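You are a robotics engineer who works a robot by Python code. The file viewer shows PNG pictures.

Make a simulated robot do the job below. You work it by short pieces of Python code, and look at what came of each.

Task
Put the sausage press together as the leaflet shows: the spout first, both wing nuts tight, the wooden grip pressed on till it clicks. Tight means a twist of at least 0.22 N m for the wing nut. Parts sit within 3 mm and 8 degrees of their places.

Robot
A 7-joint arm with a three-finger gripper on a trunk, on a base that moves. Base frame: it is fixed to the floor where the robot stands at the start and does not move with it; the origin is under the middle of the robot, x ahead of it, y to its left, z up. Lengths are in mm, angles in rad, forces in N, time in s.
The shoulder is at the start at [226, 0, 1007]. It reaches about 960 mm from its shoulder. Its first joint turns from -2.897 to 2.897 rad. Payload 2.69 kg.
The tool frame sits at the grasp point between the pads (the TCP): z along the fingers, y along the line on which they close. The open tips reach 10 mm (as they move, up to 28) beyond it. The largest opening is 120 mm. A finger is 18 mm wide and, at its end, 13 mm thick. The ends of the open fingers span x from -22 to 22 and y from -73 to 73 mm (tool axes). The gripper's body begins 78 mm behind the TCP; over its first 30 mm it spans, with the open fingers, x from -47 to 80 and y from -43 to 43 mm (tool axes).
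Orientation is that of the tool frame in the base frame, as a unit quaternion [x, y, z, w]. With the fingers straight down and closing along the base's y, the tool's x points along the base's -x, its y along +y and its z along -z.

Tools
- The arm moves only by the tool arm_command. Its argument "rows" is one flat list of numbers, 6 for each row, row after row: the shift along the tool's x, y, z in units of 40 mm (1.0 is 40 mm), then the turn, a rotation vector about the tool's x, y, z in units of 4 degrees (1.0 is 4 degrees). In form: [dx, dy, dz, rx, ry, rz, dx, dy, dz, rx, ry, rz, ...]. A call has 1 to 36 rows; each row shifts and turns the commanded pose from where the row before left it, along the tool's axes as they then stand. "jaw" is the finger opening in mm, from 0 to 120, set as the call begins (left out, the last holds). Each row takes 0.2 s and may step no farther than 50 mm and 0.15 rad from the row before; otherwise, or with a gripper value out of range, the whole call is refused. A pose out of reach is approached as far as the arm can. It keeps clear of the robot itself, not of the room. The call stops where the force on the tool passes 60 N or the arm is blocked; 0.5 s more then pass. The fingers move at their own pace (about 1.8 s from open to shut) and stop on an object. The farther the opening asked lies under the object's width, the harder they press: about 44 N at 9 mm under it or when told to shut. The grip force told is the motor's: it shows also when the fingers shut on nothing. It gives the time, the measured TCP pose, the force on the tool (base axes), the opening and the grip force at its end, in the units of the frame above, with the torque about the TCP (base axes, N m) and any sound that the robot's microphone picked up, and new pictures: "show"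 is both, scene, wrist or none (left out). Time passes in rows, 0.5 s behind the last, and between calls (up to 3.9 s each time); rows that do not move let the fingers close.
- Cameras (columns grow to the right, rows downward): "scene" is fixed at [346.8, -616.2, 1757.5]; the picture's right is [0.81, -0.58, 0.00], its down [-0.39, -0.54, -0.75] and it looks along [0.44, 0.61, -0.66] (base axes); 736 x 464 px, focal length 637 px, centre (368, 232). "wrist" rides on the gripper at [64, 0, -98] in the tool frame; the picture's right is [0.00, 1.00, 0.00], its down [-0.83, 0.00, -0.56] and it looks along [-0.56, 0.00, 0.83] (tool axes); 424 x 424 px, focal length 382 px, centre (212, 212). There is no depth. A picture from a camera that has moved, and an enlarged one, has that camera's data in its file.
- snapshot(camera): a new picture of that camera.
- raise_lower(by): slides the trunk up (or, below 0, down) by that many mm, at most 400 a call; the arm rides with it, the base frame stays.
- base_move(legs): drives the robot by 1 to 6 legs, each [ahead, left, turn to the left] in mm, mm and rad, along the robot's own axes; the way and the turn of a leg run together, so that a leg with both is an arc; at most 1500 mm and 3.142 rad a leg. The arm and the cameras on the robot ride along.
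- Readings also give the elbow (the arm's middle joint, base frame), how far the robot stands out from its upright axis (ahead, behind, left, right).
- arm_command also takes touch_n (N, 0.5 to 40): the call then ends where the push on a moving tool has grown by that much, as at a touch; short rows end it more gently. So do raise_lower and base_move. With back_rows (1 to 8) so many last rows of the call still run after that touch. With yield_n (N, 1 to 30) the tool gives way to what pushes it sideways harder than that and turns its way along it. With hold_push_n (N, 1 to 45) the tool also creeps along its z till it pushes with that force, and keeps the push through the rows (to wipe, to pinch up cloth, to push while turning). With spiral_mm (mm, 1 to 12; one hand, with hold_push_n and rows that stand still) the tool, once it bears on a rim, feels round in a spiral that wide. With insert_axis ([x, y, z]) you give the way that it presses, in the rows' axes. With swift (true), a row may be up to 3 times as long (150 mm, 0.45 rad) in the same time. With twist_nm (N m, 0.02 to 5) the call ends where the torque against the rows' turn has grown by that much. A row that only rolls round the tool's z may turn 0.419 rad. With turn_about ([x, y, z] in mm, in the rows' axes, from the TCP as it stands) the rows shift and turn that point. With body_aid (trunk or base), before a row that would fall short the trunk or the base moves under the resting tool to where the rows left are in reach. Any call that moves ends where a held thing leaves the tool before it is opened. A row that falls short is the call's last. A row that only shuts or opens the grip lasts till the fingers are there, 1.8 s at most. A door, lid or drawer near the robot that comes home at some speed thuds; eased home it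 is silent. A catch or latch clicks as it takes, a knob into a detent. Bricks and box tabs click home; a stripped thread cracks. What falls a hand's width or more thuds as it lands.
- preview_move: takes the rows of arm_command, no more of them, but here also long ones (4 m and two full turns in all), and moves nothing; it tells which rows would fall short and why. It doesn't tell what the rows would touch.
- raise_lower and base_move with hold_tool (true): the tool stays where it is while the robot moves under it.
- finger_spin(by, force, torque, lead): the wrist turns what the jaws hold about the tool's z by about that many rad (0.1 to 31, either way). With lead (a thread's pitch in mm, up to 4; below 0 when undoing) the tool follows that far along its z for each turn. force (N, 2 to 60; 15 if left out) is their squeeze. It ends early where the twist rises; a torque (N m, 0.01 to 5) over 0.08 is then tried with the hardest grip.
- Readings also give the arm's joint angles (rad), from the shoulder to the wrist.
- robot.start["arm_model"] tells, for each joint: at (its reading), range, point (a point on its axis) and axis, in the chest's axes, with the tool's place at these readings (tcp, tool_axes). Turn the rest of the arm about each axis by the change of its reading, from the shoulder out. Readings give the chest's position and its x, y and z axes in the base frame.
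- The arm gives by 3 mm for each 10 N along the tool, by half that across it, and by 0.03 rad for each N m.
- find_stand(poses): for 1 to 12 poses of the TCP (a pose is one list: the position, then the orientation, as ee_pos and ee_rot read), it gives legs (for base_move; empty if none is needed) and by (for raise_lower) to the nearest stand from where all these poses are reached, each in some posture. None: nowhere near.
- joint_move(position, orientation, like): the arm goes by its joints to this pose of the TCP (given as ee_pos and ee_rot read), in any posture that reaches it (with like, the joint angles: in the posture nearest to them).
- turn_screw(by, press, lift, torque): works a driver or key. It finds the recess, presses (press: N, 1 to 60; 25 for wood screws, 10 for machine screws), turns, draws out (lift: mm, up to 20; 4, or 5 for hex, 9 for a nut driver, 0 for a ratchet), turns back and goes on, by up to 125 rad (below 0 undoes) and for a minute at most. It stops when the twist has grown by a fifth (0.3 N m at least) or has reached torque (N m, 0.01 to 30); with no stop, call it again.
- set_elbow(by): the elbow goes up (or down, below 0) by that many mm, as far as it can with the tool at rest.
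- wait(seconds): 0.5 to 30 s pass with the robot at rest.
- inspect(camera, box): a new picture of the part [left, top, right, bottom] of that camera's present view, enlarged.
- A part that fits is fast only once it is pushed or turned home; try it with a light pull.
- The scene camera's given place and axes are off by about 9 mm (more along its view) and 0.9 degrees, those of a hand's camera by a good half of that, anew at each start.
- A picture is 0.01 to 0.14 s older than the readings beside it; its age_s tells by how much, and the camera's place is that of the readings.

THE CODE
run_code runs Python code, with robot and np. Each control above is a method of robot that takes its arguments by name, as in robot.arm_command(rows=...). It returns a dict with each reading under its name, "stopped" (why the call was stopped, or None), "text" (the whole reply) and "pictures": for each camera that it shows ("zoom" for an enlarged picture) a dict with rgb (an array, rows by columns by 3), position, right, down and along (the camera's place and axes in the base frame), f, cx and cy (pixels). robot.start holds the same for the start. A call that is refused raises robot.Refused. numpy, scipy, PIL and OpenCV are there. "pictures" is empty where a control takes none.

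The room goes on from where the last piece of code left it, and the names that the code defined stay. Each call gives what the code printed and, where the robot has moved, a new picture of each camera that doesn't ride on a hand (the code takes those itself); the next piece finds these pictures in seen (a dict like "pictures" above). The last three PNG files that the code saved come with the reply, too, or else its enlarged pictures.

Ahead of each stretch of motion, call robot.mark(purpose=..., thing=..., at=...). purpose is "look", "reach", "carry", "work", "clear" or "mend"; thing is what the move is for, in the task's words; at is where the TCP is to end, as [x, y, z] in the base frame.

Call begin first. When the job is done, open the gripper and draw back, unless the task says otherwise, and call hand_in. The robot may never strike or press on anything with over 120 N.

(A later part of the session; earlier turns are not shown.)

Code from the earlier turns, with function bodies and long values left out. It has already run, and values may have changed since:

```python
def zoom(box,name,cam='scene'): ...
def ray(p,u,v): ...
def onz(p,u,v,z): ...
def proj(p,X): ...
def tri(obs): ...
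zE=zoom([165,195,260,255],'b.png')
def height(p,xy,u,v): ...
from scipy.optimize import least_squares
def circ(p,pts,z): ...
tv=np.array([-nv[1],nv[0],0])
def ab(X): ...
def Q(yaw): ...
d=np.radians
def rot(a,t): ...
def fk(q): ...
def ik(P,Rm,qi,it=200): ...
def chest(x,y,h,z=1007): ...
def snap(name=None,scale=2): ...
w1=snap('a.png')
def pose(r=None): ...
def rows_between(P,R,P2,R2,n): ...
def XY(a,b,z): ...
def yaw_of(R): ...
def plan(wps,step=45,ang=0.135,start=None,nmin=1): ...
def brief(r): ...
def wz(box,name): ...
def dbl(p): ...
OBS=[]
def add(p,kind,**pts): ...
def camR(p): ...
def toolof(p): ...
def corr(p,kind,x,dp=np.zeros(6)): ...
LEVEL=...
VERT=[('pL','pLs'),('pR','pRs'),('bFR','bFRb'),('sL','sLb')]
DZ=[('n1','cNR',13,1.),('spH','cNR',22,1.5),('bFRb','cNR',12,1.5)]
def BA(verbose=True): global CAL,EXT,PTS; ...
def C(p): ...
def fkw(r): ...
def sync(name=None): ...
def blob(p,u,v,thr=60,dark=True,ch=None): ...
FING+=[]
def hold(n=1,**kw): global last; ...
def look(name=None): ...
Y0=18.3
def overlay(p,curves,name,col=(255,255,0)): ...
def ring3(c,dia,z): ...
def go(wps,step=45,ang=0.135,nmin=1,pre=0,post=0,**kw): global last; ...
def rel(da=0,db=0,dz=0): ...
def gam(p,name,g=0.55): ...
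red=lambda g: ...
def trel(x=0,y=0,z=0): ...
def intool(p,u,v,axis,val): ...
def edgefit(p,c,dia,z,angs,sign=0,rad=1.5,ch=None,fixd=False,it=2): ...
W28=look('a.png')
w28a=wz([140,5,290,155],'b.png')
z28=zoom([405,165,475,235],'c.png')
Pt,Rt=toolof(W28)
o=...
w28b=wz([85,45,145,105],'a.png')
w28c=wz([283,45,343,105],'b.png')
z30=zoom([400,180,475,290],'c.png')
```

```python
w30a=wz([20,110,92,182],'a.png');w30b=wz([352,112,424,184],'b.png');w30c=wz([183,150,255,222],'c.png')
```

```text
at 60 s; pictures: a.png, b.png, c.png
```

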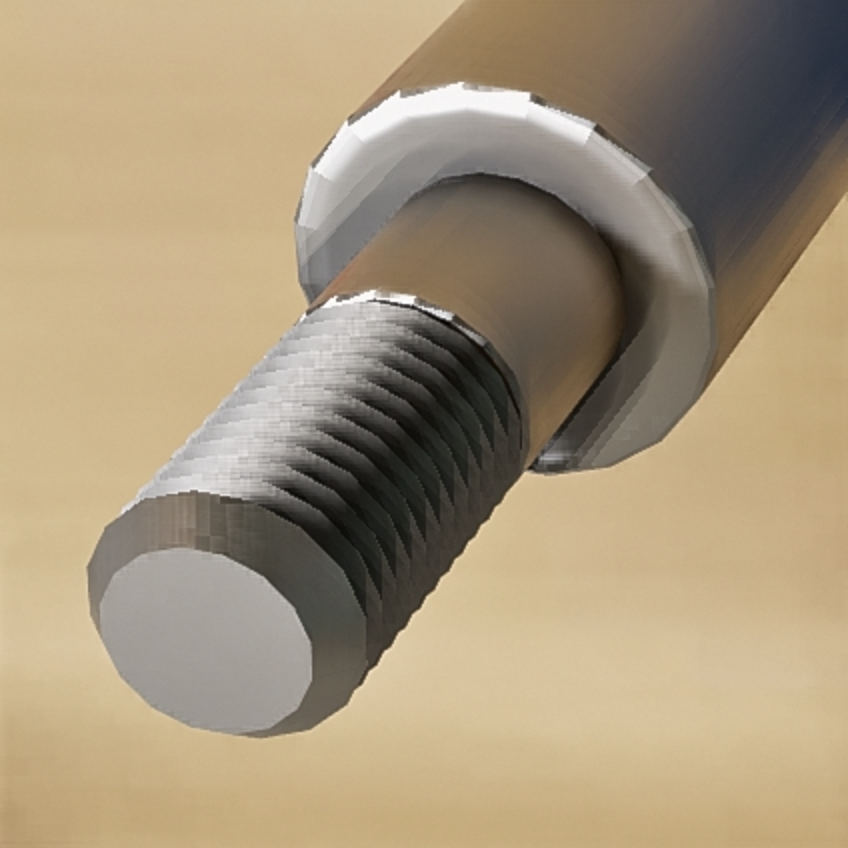

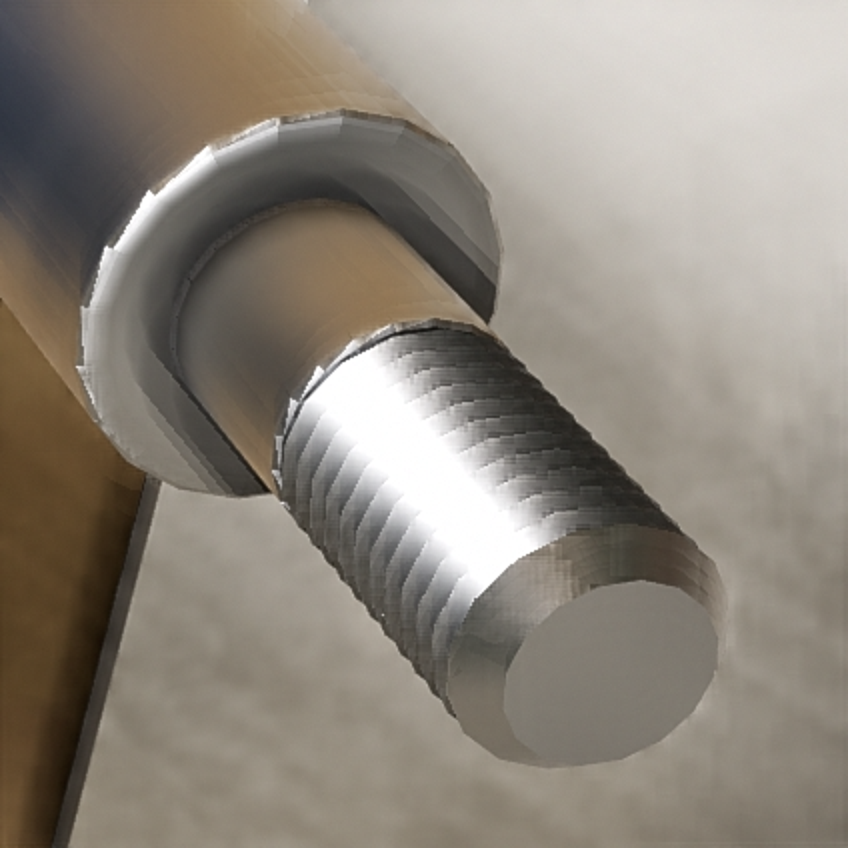

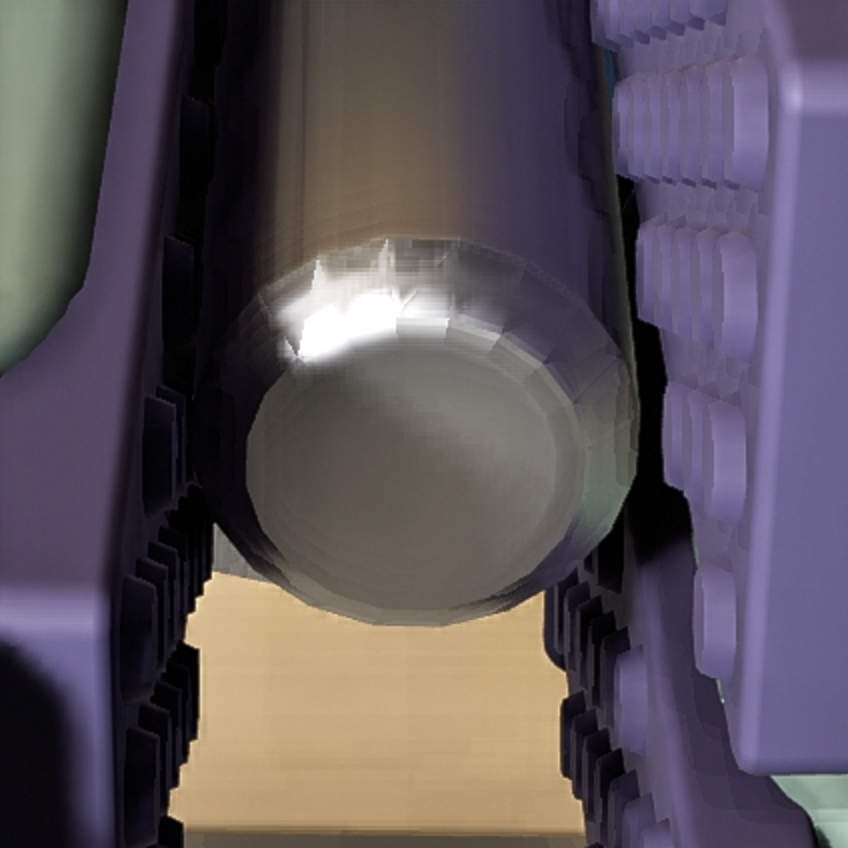

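```python
add(w30a,'w',pR=(206,640),pRs=(506,282));add(w30b,'w',pL=(611,672),pLs=(291,307))
add(w30c,'w',rod=(414,468));add(z30,'s',rod=(373,96))
def BA(verbose=True):
    global CAL,PTS,EXT,DPS
    names=sorted({o[2] for o in OBS});keys=sorted({tuple(o[0]['position']) for o in OBS if o[1]=='w'});ops=sorted({f[1] for f in FING})
    X0=np.array([PTS[n] if n in PTS else tri([(C(o[0]),o[3],o[4]) for o in OBS if o[2]==n])[0] for n in names])
    i1=13+len(ops);i2=i1+6*len(keys)
    x0=np.r_[CAL,[10 if o>110 else 26 for o in ops],np.zeros(6*len(keys)),X0.ravel()]
    def res(x,lab=False):
        X=dict(zip(names,x[i2:].reshape(-1,3)));D=dict(zip(keys,x[i1:i2].reshape(-1,6)));E=dict(zip(ops,x[13:i1]));out=[];L=[];cache={}
        for p,k,n,u,v in OBS:
            if id(p) not in cache: cache[id(p)]=corr(p,k,x,D[tuple(p['position'])] if k=='w' else None)
            e=(proj(cache[id(p)],X[n])-[u,v])/(max(2.0,p['f']/1400) if k=='w' else 1.5);out+=list(e);L.append((n,k,e))
        for p,o,fx,s,u,v in FING:
            if id(p) not in cache or True: q=corr(p,'w',x)
            Pt,Rt=toolof(p)
            e=(proj(q,Pt+Rt@[fx,s*(o/2+x[12]),E[o]])-[u,v])/(p['f']*0.5/130);out+=list(e);L.append(('fing',(o,fx),e))
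        out+=list(x[:3]/9)+list(x[3:6]/0.012)+list(x[6:9]/4)+list(x[9:12]/0.008)+[x[12]/0.7]
        if 120 in E: out.append((E[120]-10)/1.0)
        for k in keys:
            s=2 if k==tuple(w1['position']) else 1
            out+=list(D[k][:3]/(0.7*s))+list(D[k][3:]/(0.0012*s))
        for g in LEVEL:
            z=np.array([X[n][2] for n in g if n in X]);out+=list((z-z.mean())/0.2) if len(z) else []
        for a,b in VERT: out+=list((X[a]-X[b])[:2]/0.2)
        for a,b,dz,s in DZ: out.append((X[a][2]-X[b][2]-dz)/s)
        return L if lab else np.array(out)
    s=least_squares(res,x0,loss='soft_l1',x_scale='jac',max_nfev=25)
    CAL=s.x[:13];PTS=dict(zip(names,s.x[i2:].reshape(-1,3)));EXT=dict(zip(ops,s.x[13:i1]));DPS=dict(zip(keys,s.x[i1:i2].reshape(-1,6)))
    sd=np.sqrt(np.diag(np.linalg.pinv(s.jac.T@s.jac)))
    print('cost',s.cost,'scene',CAL[:3],np.degrees(CAL[3:6]),'wrist',CAL[6:9],np.degrees(CAL[9:12]),'sd',sd[6:9],np.degrees(sd[9:12]),'pad',CAL[12],EXT)
    print('big',[(n,k,e) for n,k,e in res(s.x,True) if np.abs(e).max()>1.8])
    print('pose dev',np.array([ab(v[:3]) for v in DPS.values()]))
    if verbose:
        for n in names: print(n,ab(PTS[n]),end=' | ')
CAL_old=CAL.copy();DZ=[('n1','cNR',13,1.),('spH','cNR',23,1.5)]
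BA()
```

```text
cost 25.810278608321536 scene [ 4.65  2.04 -4.89] [ 0.37 -0.06 -0.33] wrist [-1.91 -1.6  -5.01] [ 0.15 -0.18 -0.08] sd [0.51 0.35 1.21] [0.11 0.14 0.11] pad -0.13007057491802784 {44: np.float64(27.695762996172963), 120: np.float64(10.136364659324032)}
big [('rod', 's', array([ 2.35, -0.48]))]
pose dev [[ 0.21  0.05  0.36]
 [ 0.15  0.14  0.07]
 [-0.38 -0.33 -0.21]
 [-1.18  0.34  0.26]
 [ 0.35  0.51 -0.16]
 [-0.43 -0.42 -0.06]
 [ 0.    0.01  0.55]
 [-1.    0.25 -0.71]
 [ 0.65  0.14 -0.49]
 [ 1.18 -0.41  0.1 ]
 [ 0.24 -0.09  0.23]]
bBL [ 959.11 -246.39  910.09] | bBR [ 958.36 -321.73  910.14] | bFL [ 883.51 -245.51  910.07] | bFR [ 882.97 -320.79  910.13] | bFRb [ 882.98 -320.89  887.05] | cNR [ 658.39 -544.33  868.62] | leafL [877.99 261.94 874.92] | leafLin [881.08 252.49 880.83] | leafRin [ 878.4  -149.57  880.85] | n1 [ 832.12 -399.51  881.55] | n2 [1028.58 -471.14  881.53] | pL [ 921.07 -221.52 1046.83] | pLs [ 921.08 -221.51 1020.47] | pR [ 920.17 -345.52 1046.75] | pRs [ 920.15 -345.59 1020.38] | rod [ 922.53 -284.35 1058.76] | sBL [ 932.35 -273.05  910.09] | sBR [ 932.27 -294.57  910.09] | sL [ 883.45 -271.72  910.07] | sLb [ 883.47 -271.71  887.06] | sR [ 883.12 -294.72  910.13] | spH [848.68 134.87 893.73] | spT [832.89  31.   879.31] |
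at 60 s; pictures: none, as the robot has not moved
```

```python
robot.mark(purpose='work',thing='plunger',at=[float(x) for x in rel(-2.3,0.5,0.3)])
r=go([(rel(-2.3,0.5,0.3),None)],nmin=2)
robot.mark(purpose='clear',thing='plunger',at=[float(x) for x in rel(0,0,45)])
r=hold(1,jaw=46)
W31=look('a.png')
z31=zoom([400,180,475,260],'c.png')
```

```text
t 60.8 pos [ 964.5   18.9 1057.9] ab [ 921.62 -285.03] yaw 18.06 lean [ 0.38 -0.17] F [0.1, 0.2, -2.2] T [0.14, -0.06, 0.03] open 11.5 grip 43.7 stop None
   q [-0.78, 1.953, 1.208, 1.714, 1.126, 1.84, 2.079] elbow [ 728.21    1.11 1183.5 ] trunk [-613.0, 0.0]
    {"joints allow a turn about the tool's z of": [0.873, -5.061]}
   cmd [ 920.73 -283.3  1059.37] fk [ 921.31 -285.35 1059.81]
t 61.8 pos [ 964.5   18.9 1058. ] ab [ 921.62 -285.03] yaw 18.06 lean [ 0.38 -0.17] F [0.7, 0.2, -0.2] T [0.01, 0.01, 0.0] open 45.5 grip 0.0 stop None
   q [-0.78, 1.953, 1.208, 1.714, 1.126, 1.84, 2.079] elbow [ 728.21    1.11 1183.5 ] trunk [-613.0, 0.0]
    {'mean force': [0.1, 0.68, -0.8], "joints allow a turn about the tool's z of": [0.873, -5.061]}
   pic pose [ 921.53 -285.98 1061.01] yaw 18.38 lean ab [ 0.36 -0.37] fk [ 921.21 -285.32 1059.86] cmd [ 920.73 -283.3  1059.37]
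at 62 s; pictures: scene, a.png, c.png
```

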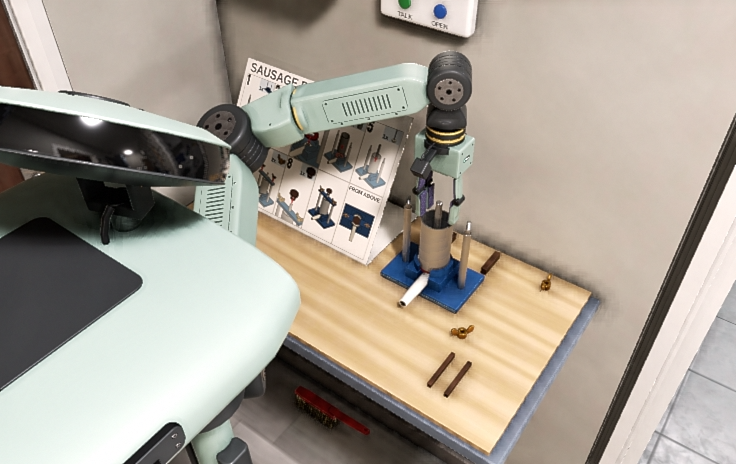

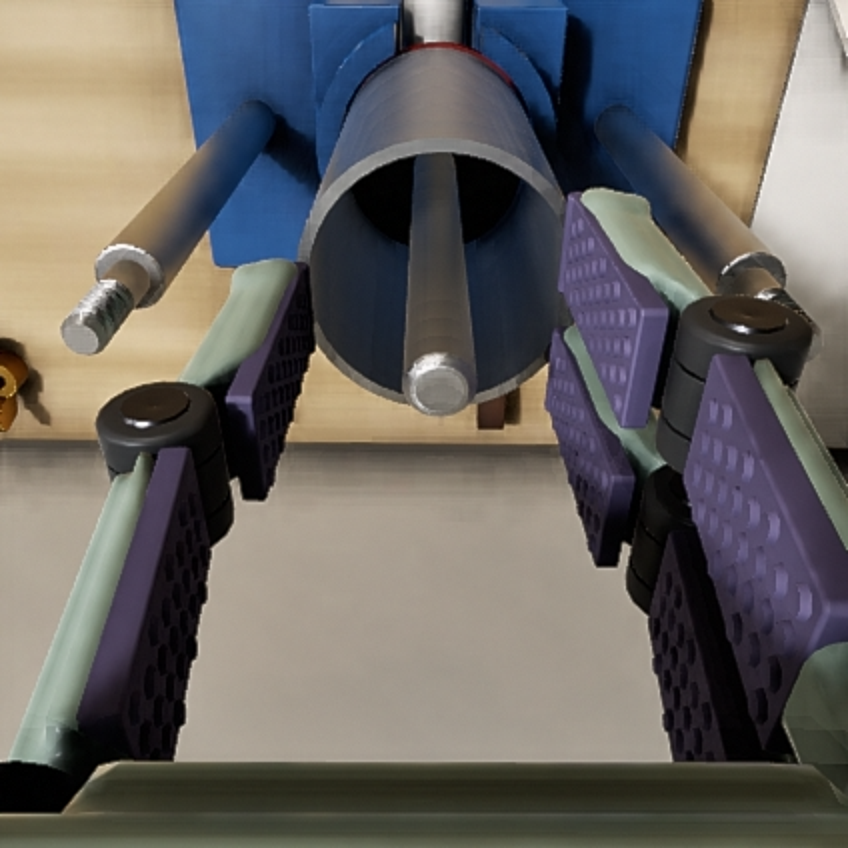

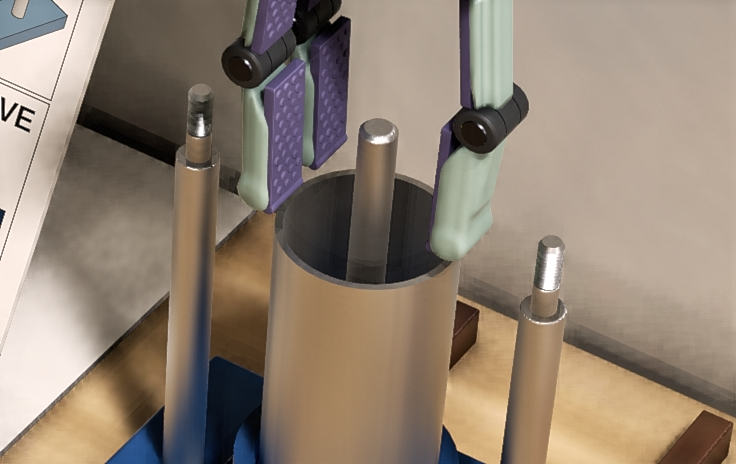

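```python
w31c=wz([183,155,255,227],'c.png');w31a=wz([20,115,92,187],'b.png')
pr=onz(C(W31),81,338,1046.8);rd=onz(C(W31),439,389,1058.0);print(ab(pr),ab(rd),ab(rd-pr))
print('scene',ab(onz(C(z31),201,90,1046.8)),ab(onz(C(z31),551,242,1046.8)),ab(onz(C(z31),378,129,1058)))
print('cyl',edgefit(W31,XY(921.5,-284,0),57.4,1020,np.arange(110,250,5),rad=2,fixd=True))
hs=[onz(C(zE),u,v,879.5) for u,v in ((153,160),(319,238),(491,319))];print([ab(h) for h in hs],np.linalg.norm(hs[0]-hs[2]))
YB=np.degrees(np.arctan2(*(hs[0]-hs[2])[1::-1]));print(YB)
B=ab(hs[1])
wps=[(XY(915,-282,1098),Q(d(Y0+4))),(XY(860,-190,1105),Q(d(Y0+30))),(XY(795,10,1050),Q(d(Y0+68))),(XY(B[0]+3,B[1]-25,985),Q(d(YB-3))),(XY(B[0],B[1],945),Q(d(YB)))]
print(robot.preview_move(rows=plan(wps)[0])['text'])
robot.mark(purpose='reach',thing='crossbar',at=[float(x) for x in XY(B[0],B[1],903)])
r=go(wps)
W32=look('a.png')
```

```text
[ 920.92 -347.14 1046.8 ] [ 923.85 -285.34 1058.  ] [ 2.93 61.79 11.2 ]
scene [ 921.34 -221.61 1046.8 ] [ 919.77 -345.74 1046.8 ] [ 923.79 -283.06 1058.  ]
cyl (array([ 922.43, -284.86, 1020.  ]), 57.4, 0.0808822465077963)
[array([767.92, 244.28, 879.5 ]), array([771.3 , 181.98, 879.5 ]), array([774.61, 119.75, 879.5 ])] 124.7088524485875
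111.38489736366049
every row is in reach
t 65.2 pos [674.4 412.9 939.8] ab [769.97 180.15] yaw 111.19 lean [-0.03 -0.25] F [0.4, 0.0, -0.5] T [0.02, -0.02, -0.01] open 45.5 grip 0.1 stop None
   q [-1.819, 1.766, 1.381, 1.77, 1.335, 1.717, 1.532] elbow [ 416.28  143.29 1114.2 ] trunk [-613.0, 0.0]
    {"joints allow a turn about the tool's z of": [1.396, -1.92]}
   cmd [771.3  181.98 945.  ] fk [770.38 181.46 938.1 ]
   pic pose [770.75 180.98 939.9 ] yaw 111.40 lean ab [-0.1  -0.18] fk [770.38 181.46 938.1 ] cmd [771.3  181.98 945.  ]
at 65 s; pictures: scene, c.png, b.png, a.png
```

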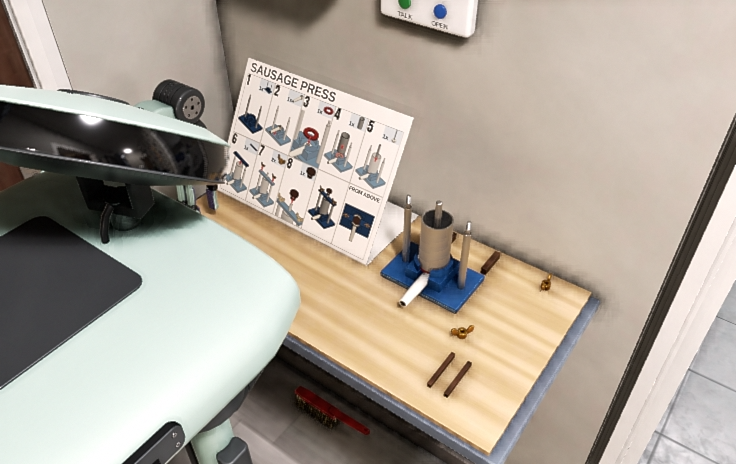

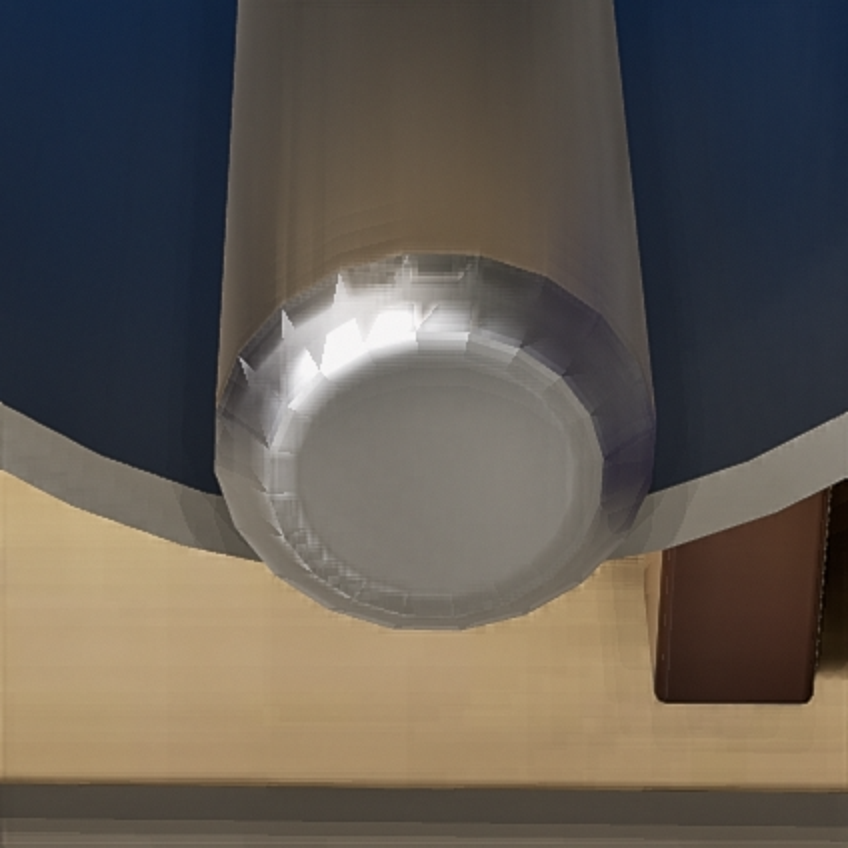

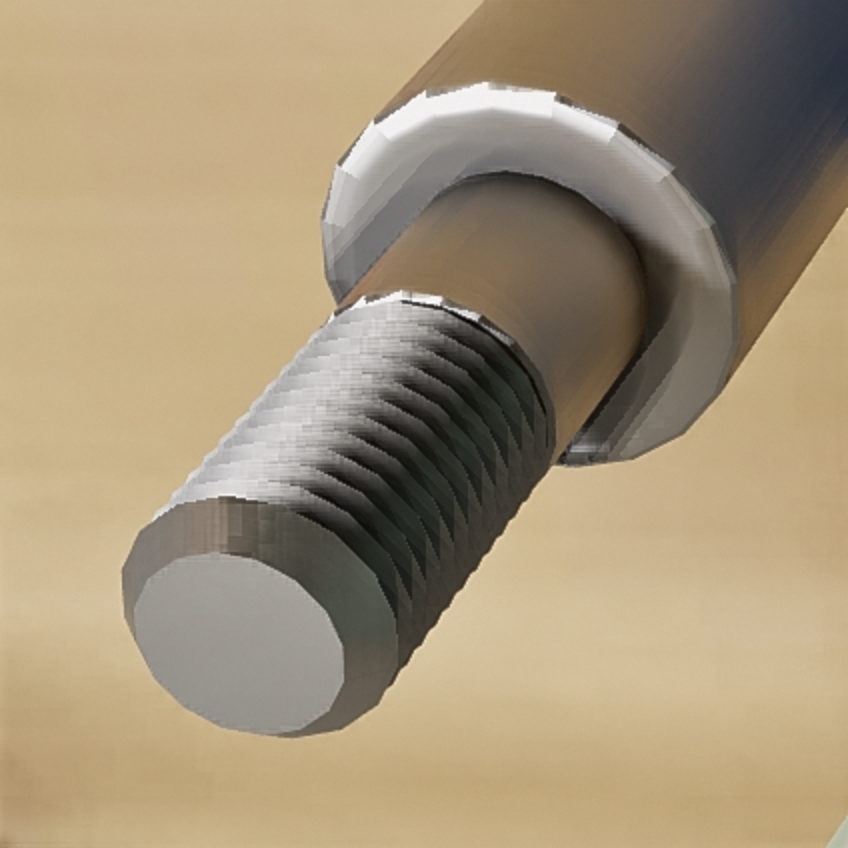

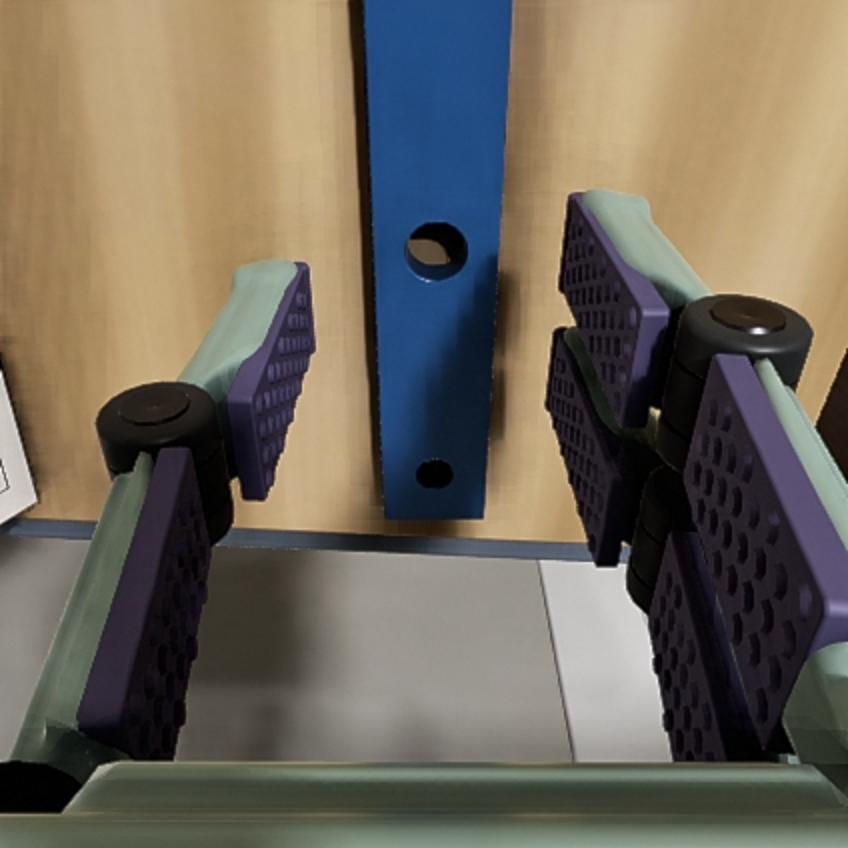

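```python
w32a=wz([135,100,305,270],'a.png');gam(w32a,'a.png',0.7)
Pt,Rt=toolof(W32)
blue=lambda g:g[...,2]-g[...,0]
for z in (877,879,881):
    h1=onz(C(W32),436,252,z);h2=onz(C(W32),434,474,z)
    e1=edgefit(w32a,h1,14,z,np.arange(0,360,8),rad=1.2);e2=edgefit(w32a,h2,10,z,np.arange(0,360,8),rad=1.2,sign=1)
    print(e1,e2,np.linalg.norm(e1[0]-e2[0]),Rt.T@(XY(*e1[0])-Pt),Rt.T@(XY(*e2[0])-Pt))
    print([Rt.T@(onz(C(W32),u,v,z)-Pt) for u,v in ((364,2),(513,2),(385,518),(484,519))])
```

```text
(array([769.62, 183.1 , 877.  ]), np.float64(14.093553256292076), 0.07830031325986653) (array([766.07, 246.57, 877.  ]), np.float64(9.912298916019889), 0.08200618915903224) 63.573953754592374 [-2.37  0.89 62.9 ] [-65.94   1.01  62.7 ]
[array([ 47.63, -13.46,  63.02]), array([47.67, 15.  , 63.08]), array([-81.51, -12.94,  62.62]), array([-81.83,  15.29,  62.68])]
(array([769.69, 182.33, 879.  ]), np.float64(13.920642594324866), 0.07349337840730996) (array([766.19, 245.04, 879.  ]), np.float64(9.792520032916029), 0.07671457044122398) 62.80939199879078 [-1.59  0.87 60.9 ] [-64.4    0.98  60.7 ]
[array([ 47.81, -13.32,  61.03]), array([47.85, 14.8 , 61.08]), array([-79.78, -12.8 ,  60.63]), array([-80.09,  15.08,  60.68])]
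(array([769.76, 181.56, 881.  ]), np.float64(13.748439328341027), 0.07745230565684125) (array([766.31, 243.51, 881.  ]), np.float64(9.671353314765659), 0.07225991479553517) 62.04467476591698 [-0.82  0.84 58.9 ] [-62.86   0.95  58.71]
[array([ 47.98, -13.18,  59.03]), array([48.02, 14.6 , 59.08]), array([-78.05, -12.67,  58.63]), array([-78.36,  14.88,  58.69])]
at 65 s; pictures: a.png
```

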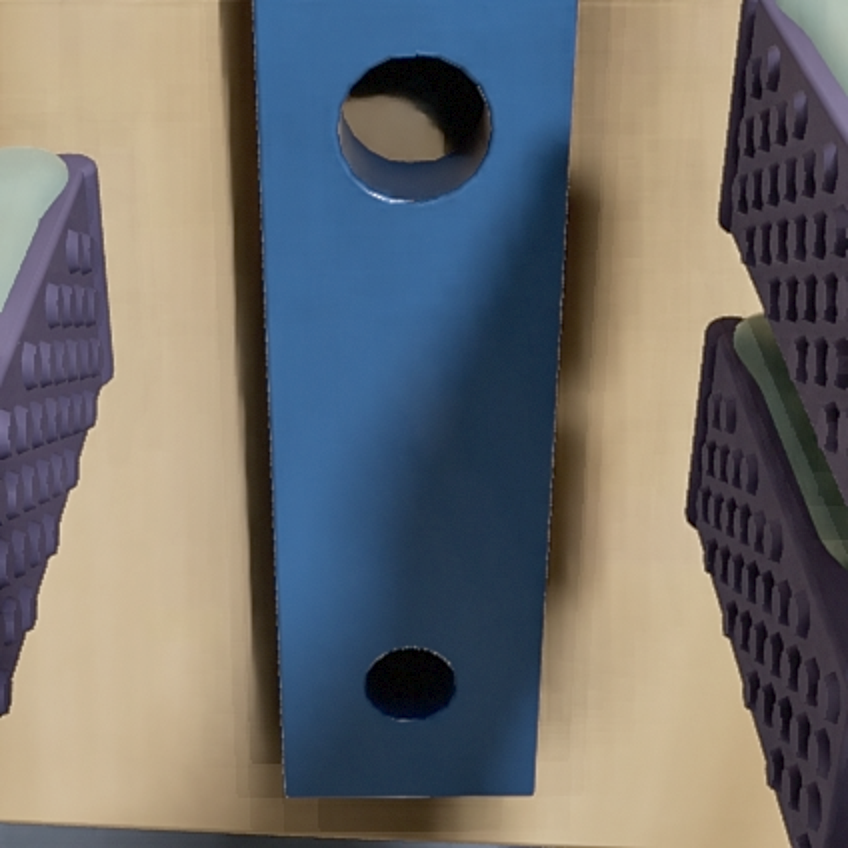

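```python
r=go([(XY(769.8,181.9,925),None),(XY(769.8,181.9,904),None)],step=5,touch_n=5,jaw=40)
W33=look('a.png')
Pt,Rt=toolof(W33)
w33a=wz([135,120,305,310],'b.png')
```

```text
t 67.4 pos [676.2 413.3 902.8] ab [771.8  179.97] yaw 111.19 lean [-0.03 -0.25] F [-1.0, -0.3, 0.8] T [-0.01, 0.05, -0.02] open 39.8 grip 0.1 stop None
   q [-1.824, 1.721, 1.435, 1.799, 1.389, 1.67, 1.525] elbow [ 411.47  145.62 1096.  ] trunk [-613.0, 0.0]
    {"joints allow a turn about the tool's z of": [1.396, -2.967]}
   cmd [769.8 181.9 904. ] fk [771.1  182.45 901.77]
   pic pose [773.54 180.71 900.98] yaw 111.38 lean ab [-0.03 -0.2 ] fk [771.1  182.45 901.77] cmd [769.8 181.9 904. ]
at 67 s; pictures: scene, a.png, b.png
```

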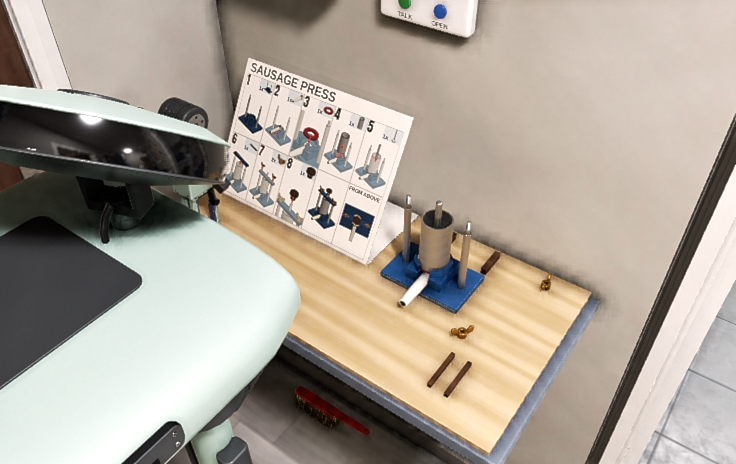

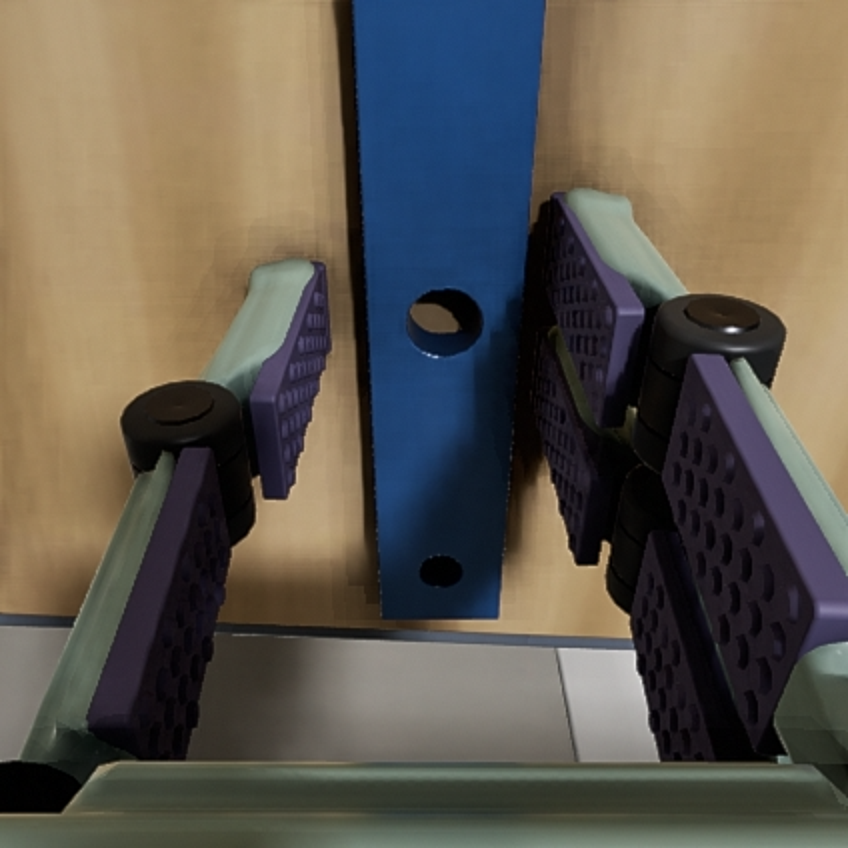

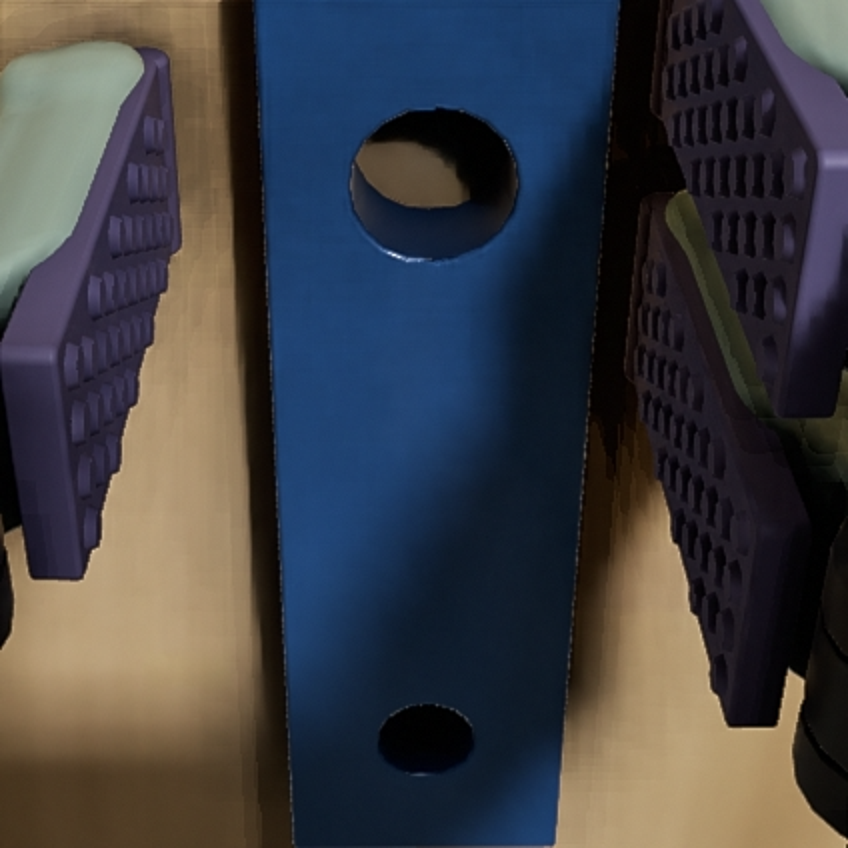

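```python
r=go([(trel(0,1.8,-1.5),None)],post=3,jaw=18)
W34=look('a.png')
w34a=wz([135,120,305,310],'b.png')
Pt,Rt=toolof(W34)
def barfit(W,wa,zs,uv1,uv2):
    Pt,Rt=toolof(W)
    for dz in zs:
        z=Pt[2]-dz
        h1=onz(C(W),*uv1,z);h2=onz(C(W),*uv2,z)
        e1=edgefit(wa,h1,14,z,np.arange(0,360,8),rad=1.2);e2=edgefit(wa,h2,10,z,np.arange(0,360,8),rad=1.2,sign=1)
        print(dz,e1,e2,'sp %.2f'%np.linalg.norm(e1[0]-e2[0]),Rt.T@(XY(*e1[0])-Pt),Rt.T@(XY(*e2[0])-Pt))
```

```text
t 68.3 pos [674.3 413.8 902.8] ab [770.15 181.04] yaw 111.19 lean [-0.03 -0.25] F [0.7, -0.1, 0.2] T [0.0, -0.06, 0.0] open 28.0 grip 36.7 stop None
   q [-1.829, 1.721, 1.431, 1.803, 1.388, 1.672, 1.527] elbow [ 413.56  145.56 1094.5 ] trunk [-613.0, 0.0]
    {'mean force': [0.98, -0.08, -0.07], "joints allow a turn about the tool's z of": [1.396, -2.793]}
   cmd [768.  181.8 905.5] fk [769.42 182.34 903.03]
   pic pose [770.44 181.56 903.59] yaw 111.42 lean ab [-0.14 -0.2 ] fk [769.42 182.34 903.03] cmd [768.  181.8 905.5]
at 68 s; pictures: scene, a.png, b.png
```

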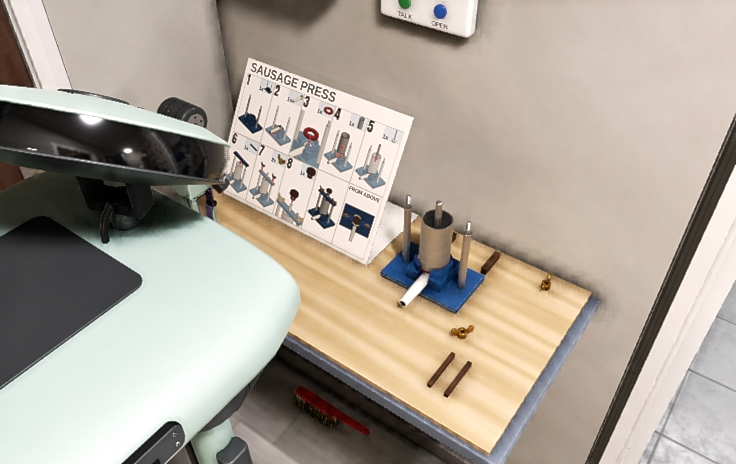

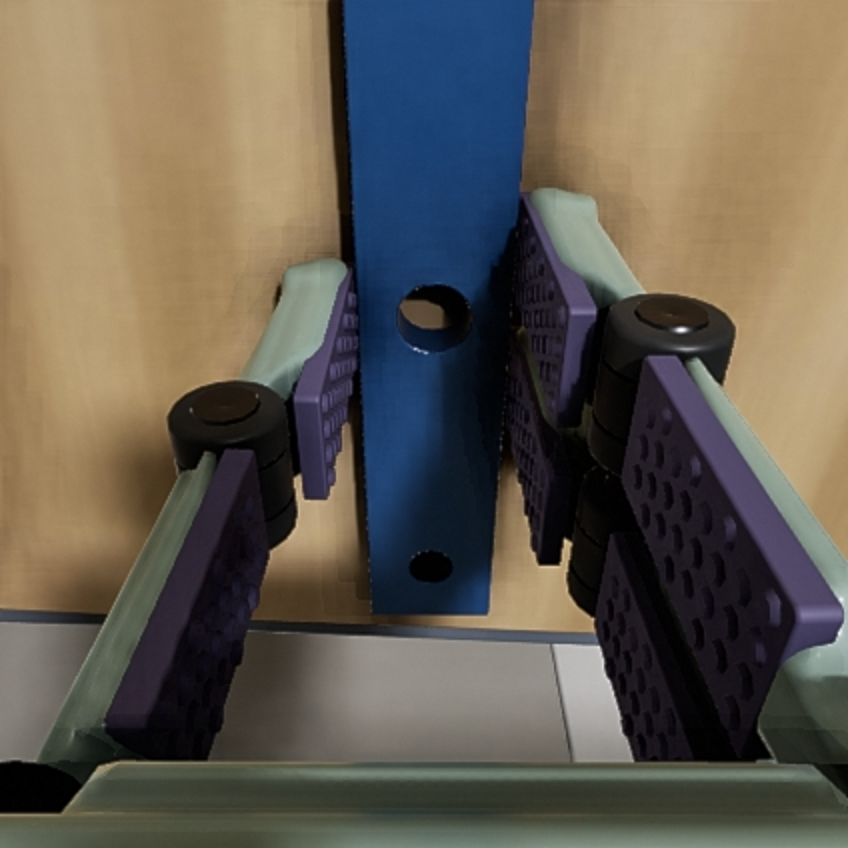

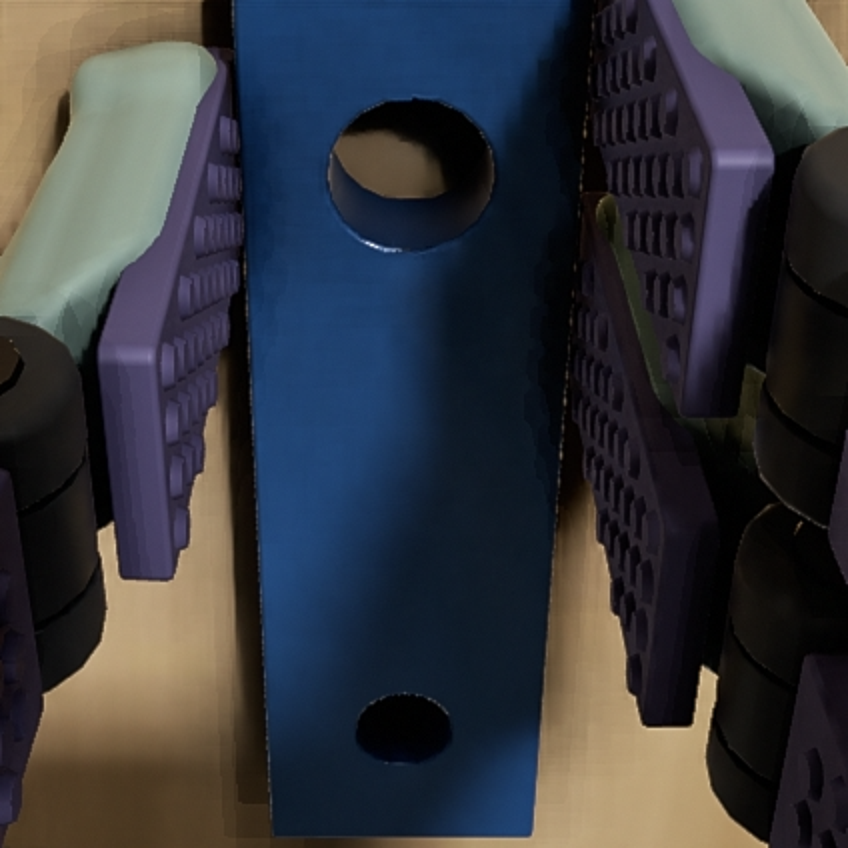

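```python
barfit(W34,w34a,(22,23,24),(434,318),(431,566))
YP=107.9
wps=[(XY(772,170,945),Q(d(111))),(XY(800,20,1040),Q(d(110))),(XY(860,-170,1105),Q(d(YP))),(XY(905,-268,1110),Q(d(YP))),(XY(922,-283.5,1099),Q(d(YP)))]
print(robot.preview_move(rows=plan(wps,step=40)[0])['text'])
robot.mark(purpose='carry',thing='crossbar',at=[float(x) for x in XY(921,-283.5,1054)])
r=go(wps,step=40,post=1)
W35=look('a.png')
z35=zoom([390,170,490,250],'c.png')
```

```text
22 (array([770.46, 180.63, 881.59]), np.float64(13.458074782467055), 0.08246571723290419) (array([767.28, 242.07, 881.59]), np.float64(9.609069615574544), 0.0753997133512998) sp 61.52 [ 0.85 -0.02 22.  ] [-60.67  -0.19  21.8 ]
23 (array([770.41, 181.12, 880.59]), np.float64(13.564677478228448), 0.08173554462545862) (array([767.21, 243.05, 880.59]), np.float64(9.684383480164184), 0.0734962170554514) sp 62.02 [ 0.36 -0.01 23.  ] [-61.65  -0.18  22.79]
24 (array([770.37, 181.6 , 879.59]), np.float64(13.675066215178905), 0.08816488713603299) (array([767.15, 244.03, 879.59]), np.float64(9.764799614764375), 0.0722519687701153) sp 62.51 [-0.13  0.   24.  ] [-62.64  -0.16  23.79]
every row is in reach
t 71.9 pos [ 965.2   22.4 1100.5] ab [ 923.38 -281.93] yaw 107.57 lean [ 0.3  -0.36] F [0.5, -0.3, -2.8] T [0.04, -0.01, 0.01] open 28.0 grip 43.9 stop None
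   q [-0.798, 2.087, 1.239, 1.62, 1.016, 1.826, 0.595] elbow [ 709.45  -10.38 1225.8 ] trunk [-613.0, 0.0]
    {"joints allow a turn about the tool's z of": [2.443, -3.491]}
   cmd [ 922.  -283.5 1099. ] fk [ 922.49 -280.57 1099.95]
   pic pose [ 923.76 -280.88 1101.38] yaw 107.84 lean ab [ 0.11 -0.29] fk [ 922.49 -280.57 1099.95] cmd [ 922.  -283.5 1099. ]
at 72 s; pictures: scene, a.png, c.png
```

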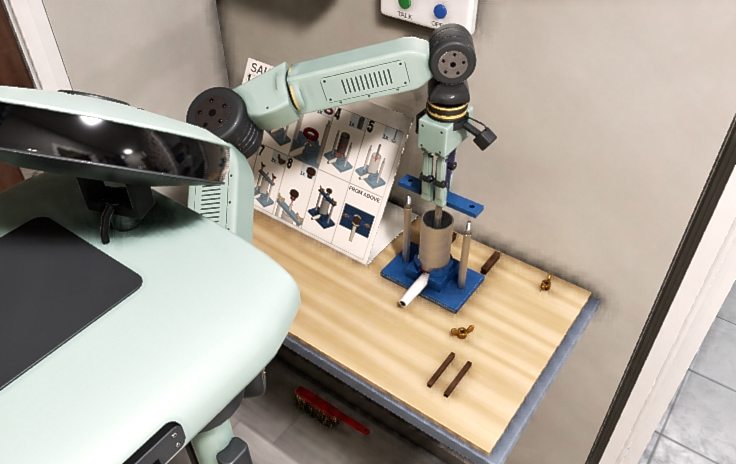

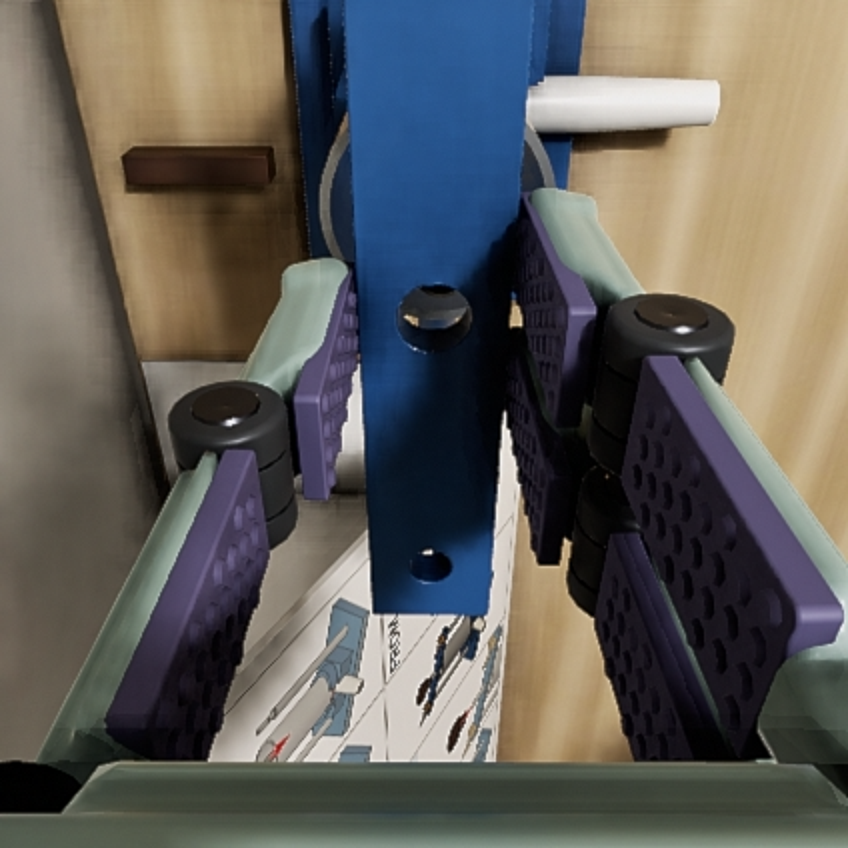

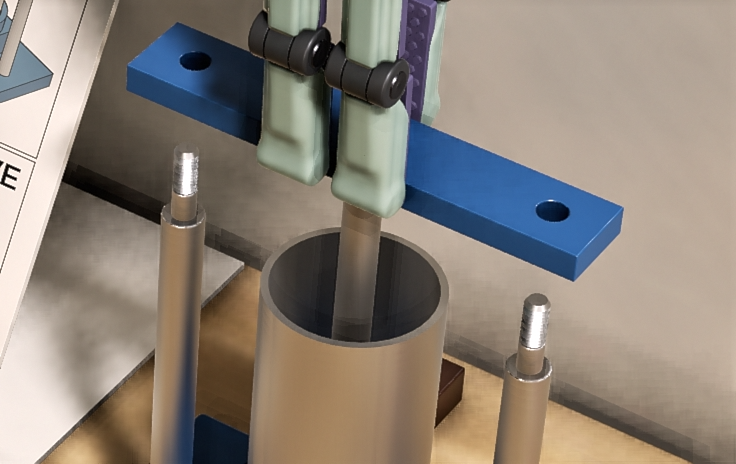

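```python
w35a=wz([180,125,252,197],'a.png');gam(w35a,'a.png',0.6)
w35b=wz([145,45,290,190],'b.png')
Pt,Rt=toolof(W35)
for z in (1076,1077.5,1079):
    print(z,[ab(onz(C(z35),u,v,z)) for u,v in ((195,61),(553,211))])
print([ab(onz(C(z35),u,v,1046.8)) for u,v in ((186,150),(538,299))])
print('cyl',edgefit(w35b,XY(922,-283.5,0),57.4,1020,np.r_[np.arange(-35,36,4),np.arange(182,222,4)],rad=1.5,fixd=True))
print('hole',ab(Pt+Rt@[0.3,0,23]),ab(Pt+Rt@[-61.8,-0.18,23]))
print('rod sides scene',[ab(height(C(z35),XY(923,-283.5,0),u,v)) for u,v in ((341,215),(381,221),(335,290),(375,294))])
overlay(w35b,[ring3(XY(922,-283.5,0),57.4,1020),ring3(XY(923.3,-283.5,0),12,1056.5)],'b.png')
```

```text
1076 [array([ 927.1 , -219.63, 1076.  ]), array([ 925.83, -344.51, 1076.  ])]
1077.5 [array([ 925.36, -220.68, 1077.5 ]), array([ 924.09, -345.28, 1077.5 ])]
1079 [array([ 923.61, -221.74, 1079.  ]), array([ 922.35, -346.06, 1079.  ])]
[array([ 920.4 , -222.03, 1046.8 ]), array([ 920.43, -345.88, 1046.8 ])]
cyl (array([ 922.58, -282.94, 1020.  ]), 57.4, 0.12996773121791705)
hole [ 923.8  -281.29 1078.39] [ 924.49 -219.19 1078.08]
rod sides scene [array([ 920.16, -278.17, 1047.26]), array([ 925.82, -288.97, 1046.25]), array([ 920.22, -278.28, 1017.53]), array([ 925.94, -289.22, 1017.32])]
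at 72 s; pictures: a.png, b.png
```

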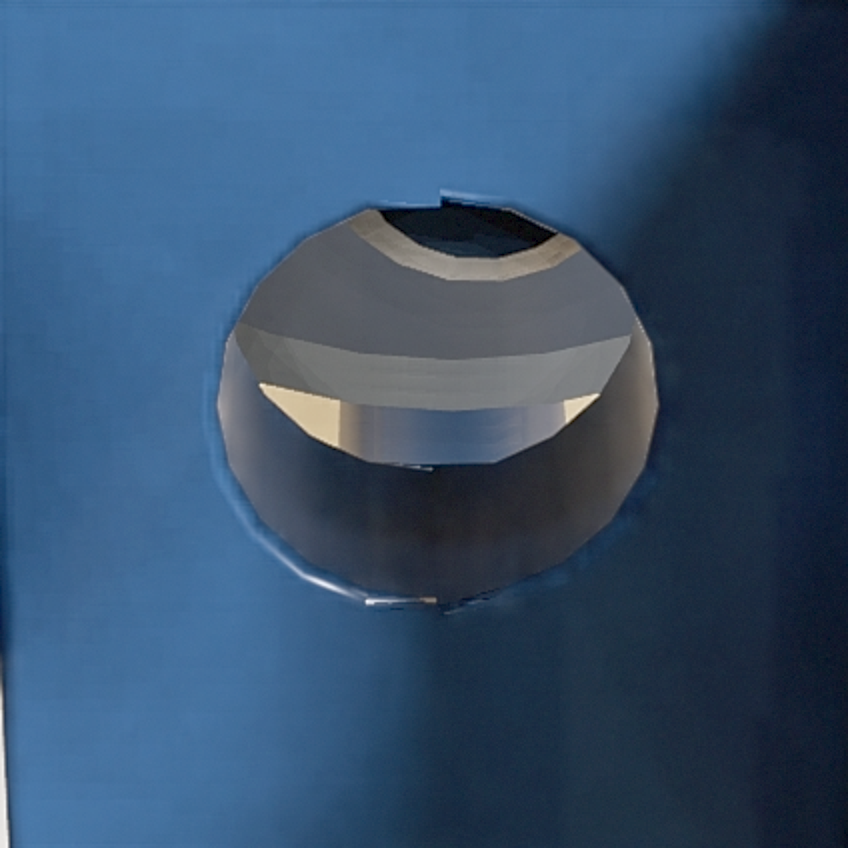

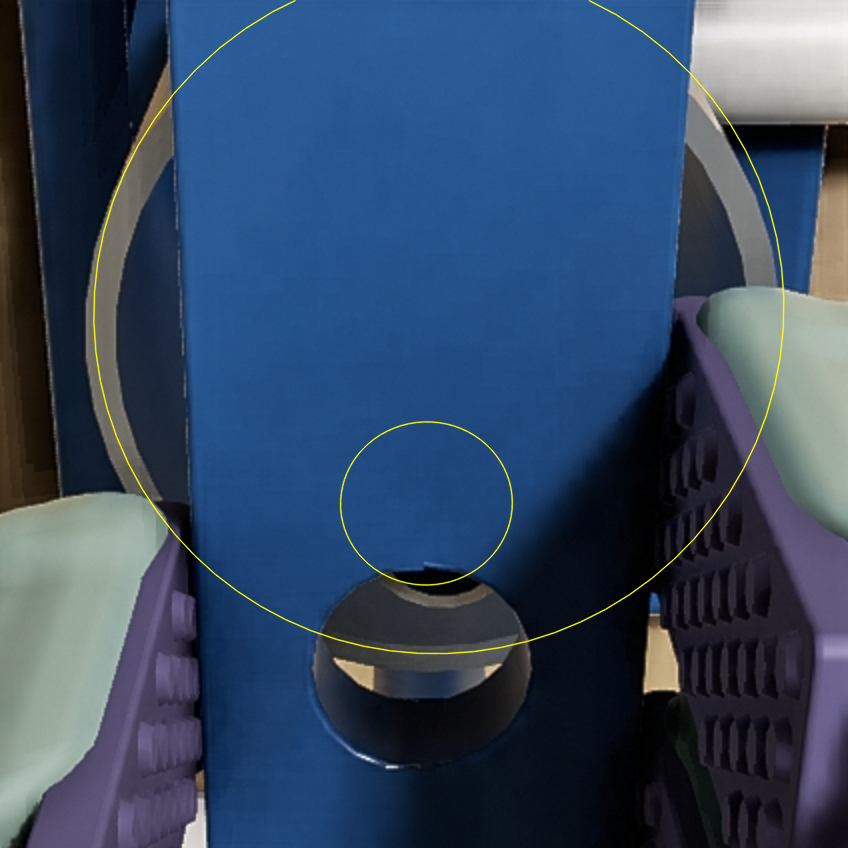

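```python
print('rod far edge',ab(onz(C(w35a),472,281,1056.5)),'post',[ab(intool(w35a,u,425,0,-59.5)@np.eye(3)) if 0 else ab((lambda o,dd:o+dd*((-221.5-o@tv)/(dd@tv)))(*ray(C(w35a),u,425))) for u in (341,565)])
r=go([(XY(921.5,-283,1095),None),(XY(921.5,-283,1083.5),None)],step=2.5,touch_n=3)
W36=look('b.png');w36a=wz([180,125,252,197],'a.png');gam(w36a,'a.png',0.6)
z36=zoom([390,170,490,250],'c.png')
```

```text
rod far edge [ 922.38 -275.77 1056.5 ] post [array([ 928.77, -221.5 ,  956.86]), array([ 915.16, -221.5 ,  956.99])]
t 73.6 pos [ 963.6   19.5 1081.6] ab [ 920.95 -284.18] yaw 107.57 lean [ 0.3  -0.36] F [-0.2, 0.3, -2.6] T [0.03, -0.01, -0.01] open 28.0 grip 44.0 stop None
   q [-0.805, 2.068, 1.253, 1.665, 1.03, 1.796, 0.578] elbow [ 710.52   -5.89 1217.3 ] trunk [-613.0, 0.0]
    {"joints allow a turn about the tool's z of": [2.443, -3.491]}
   cmd [ 921.5 -283.  1083.5] fk [ 920.79 -283.28 1082.26]
   pic pose [ 922.27 -284.06 1082.47] yaw 107.85 lean ab [ 0.17 -0.3 ] fk [ 920.79 -283.28 1082.26] cmd [ 921.5 -283.  1083.5]
at 74 s; pictures: scene, b.png, a.png, c.png
```

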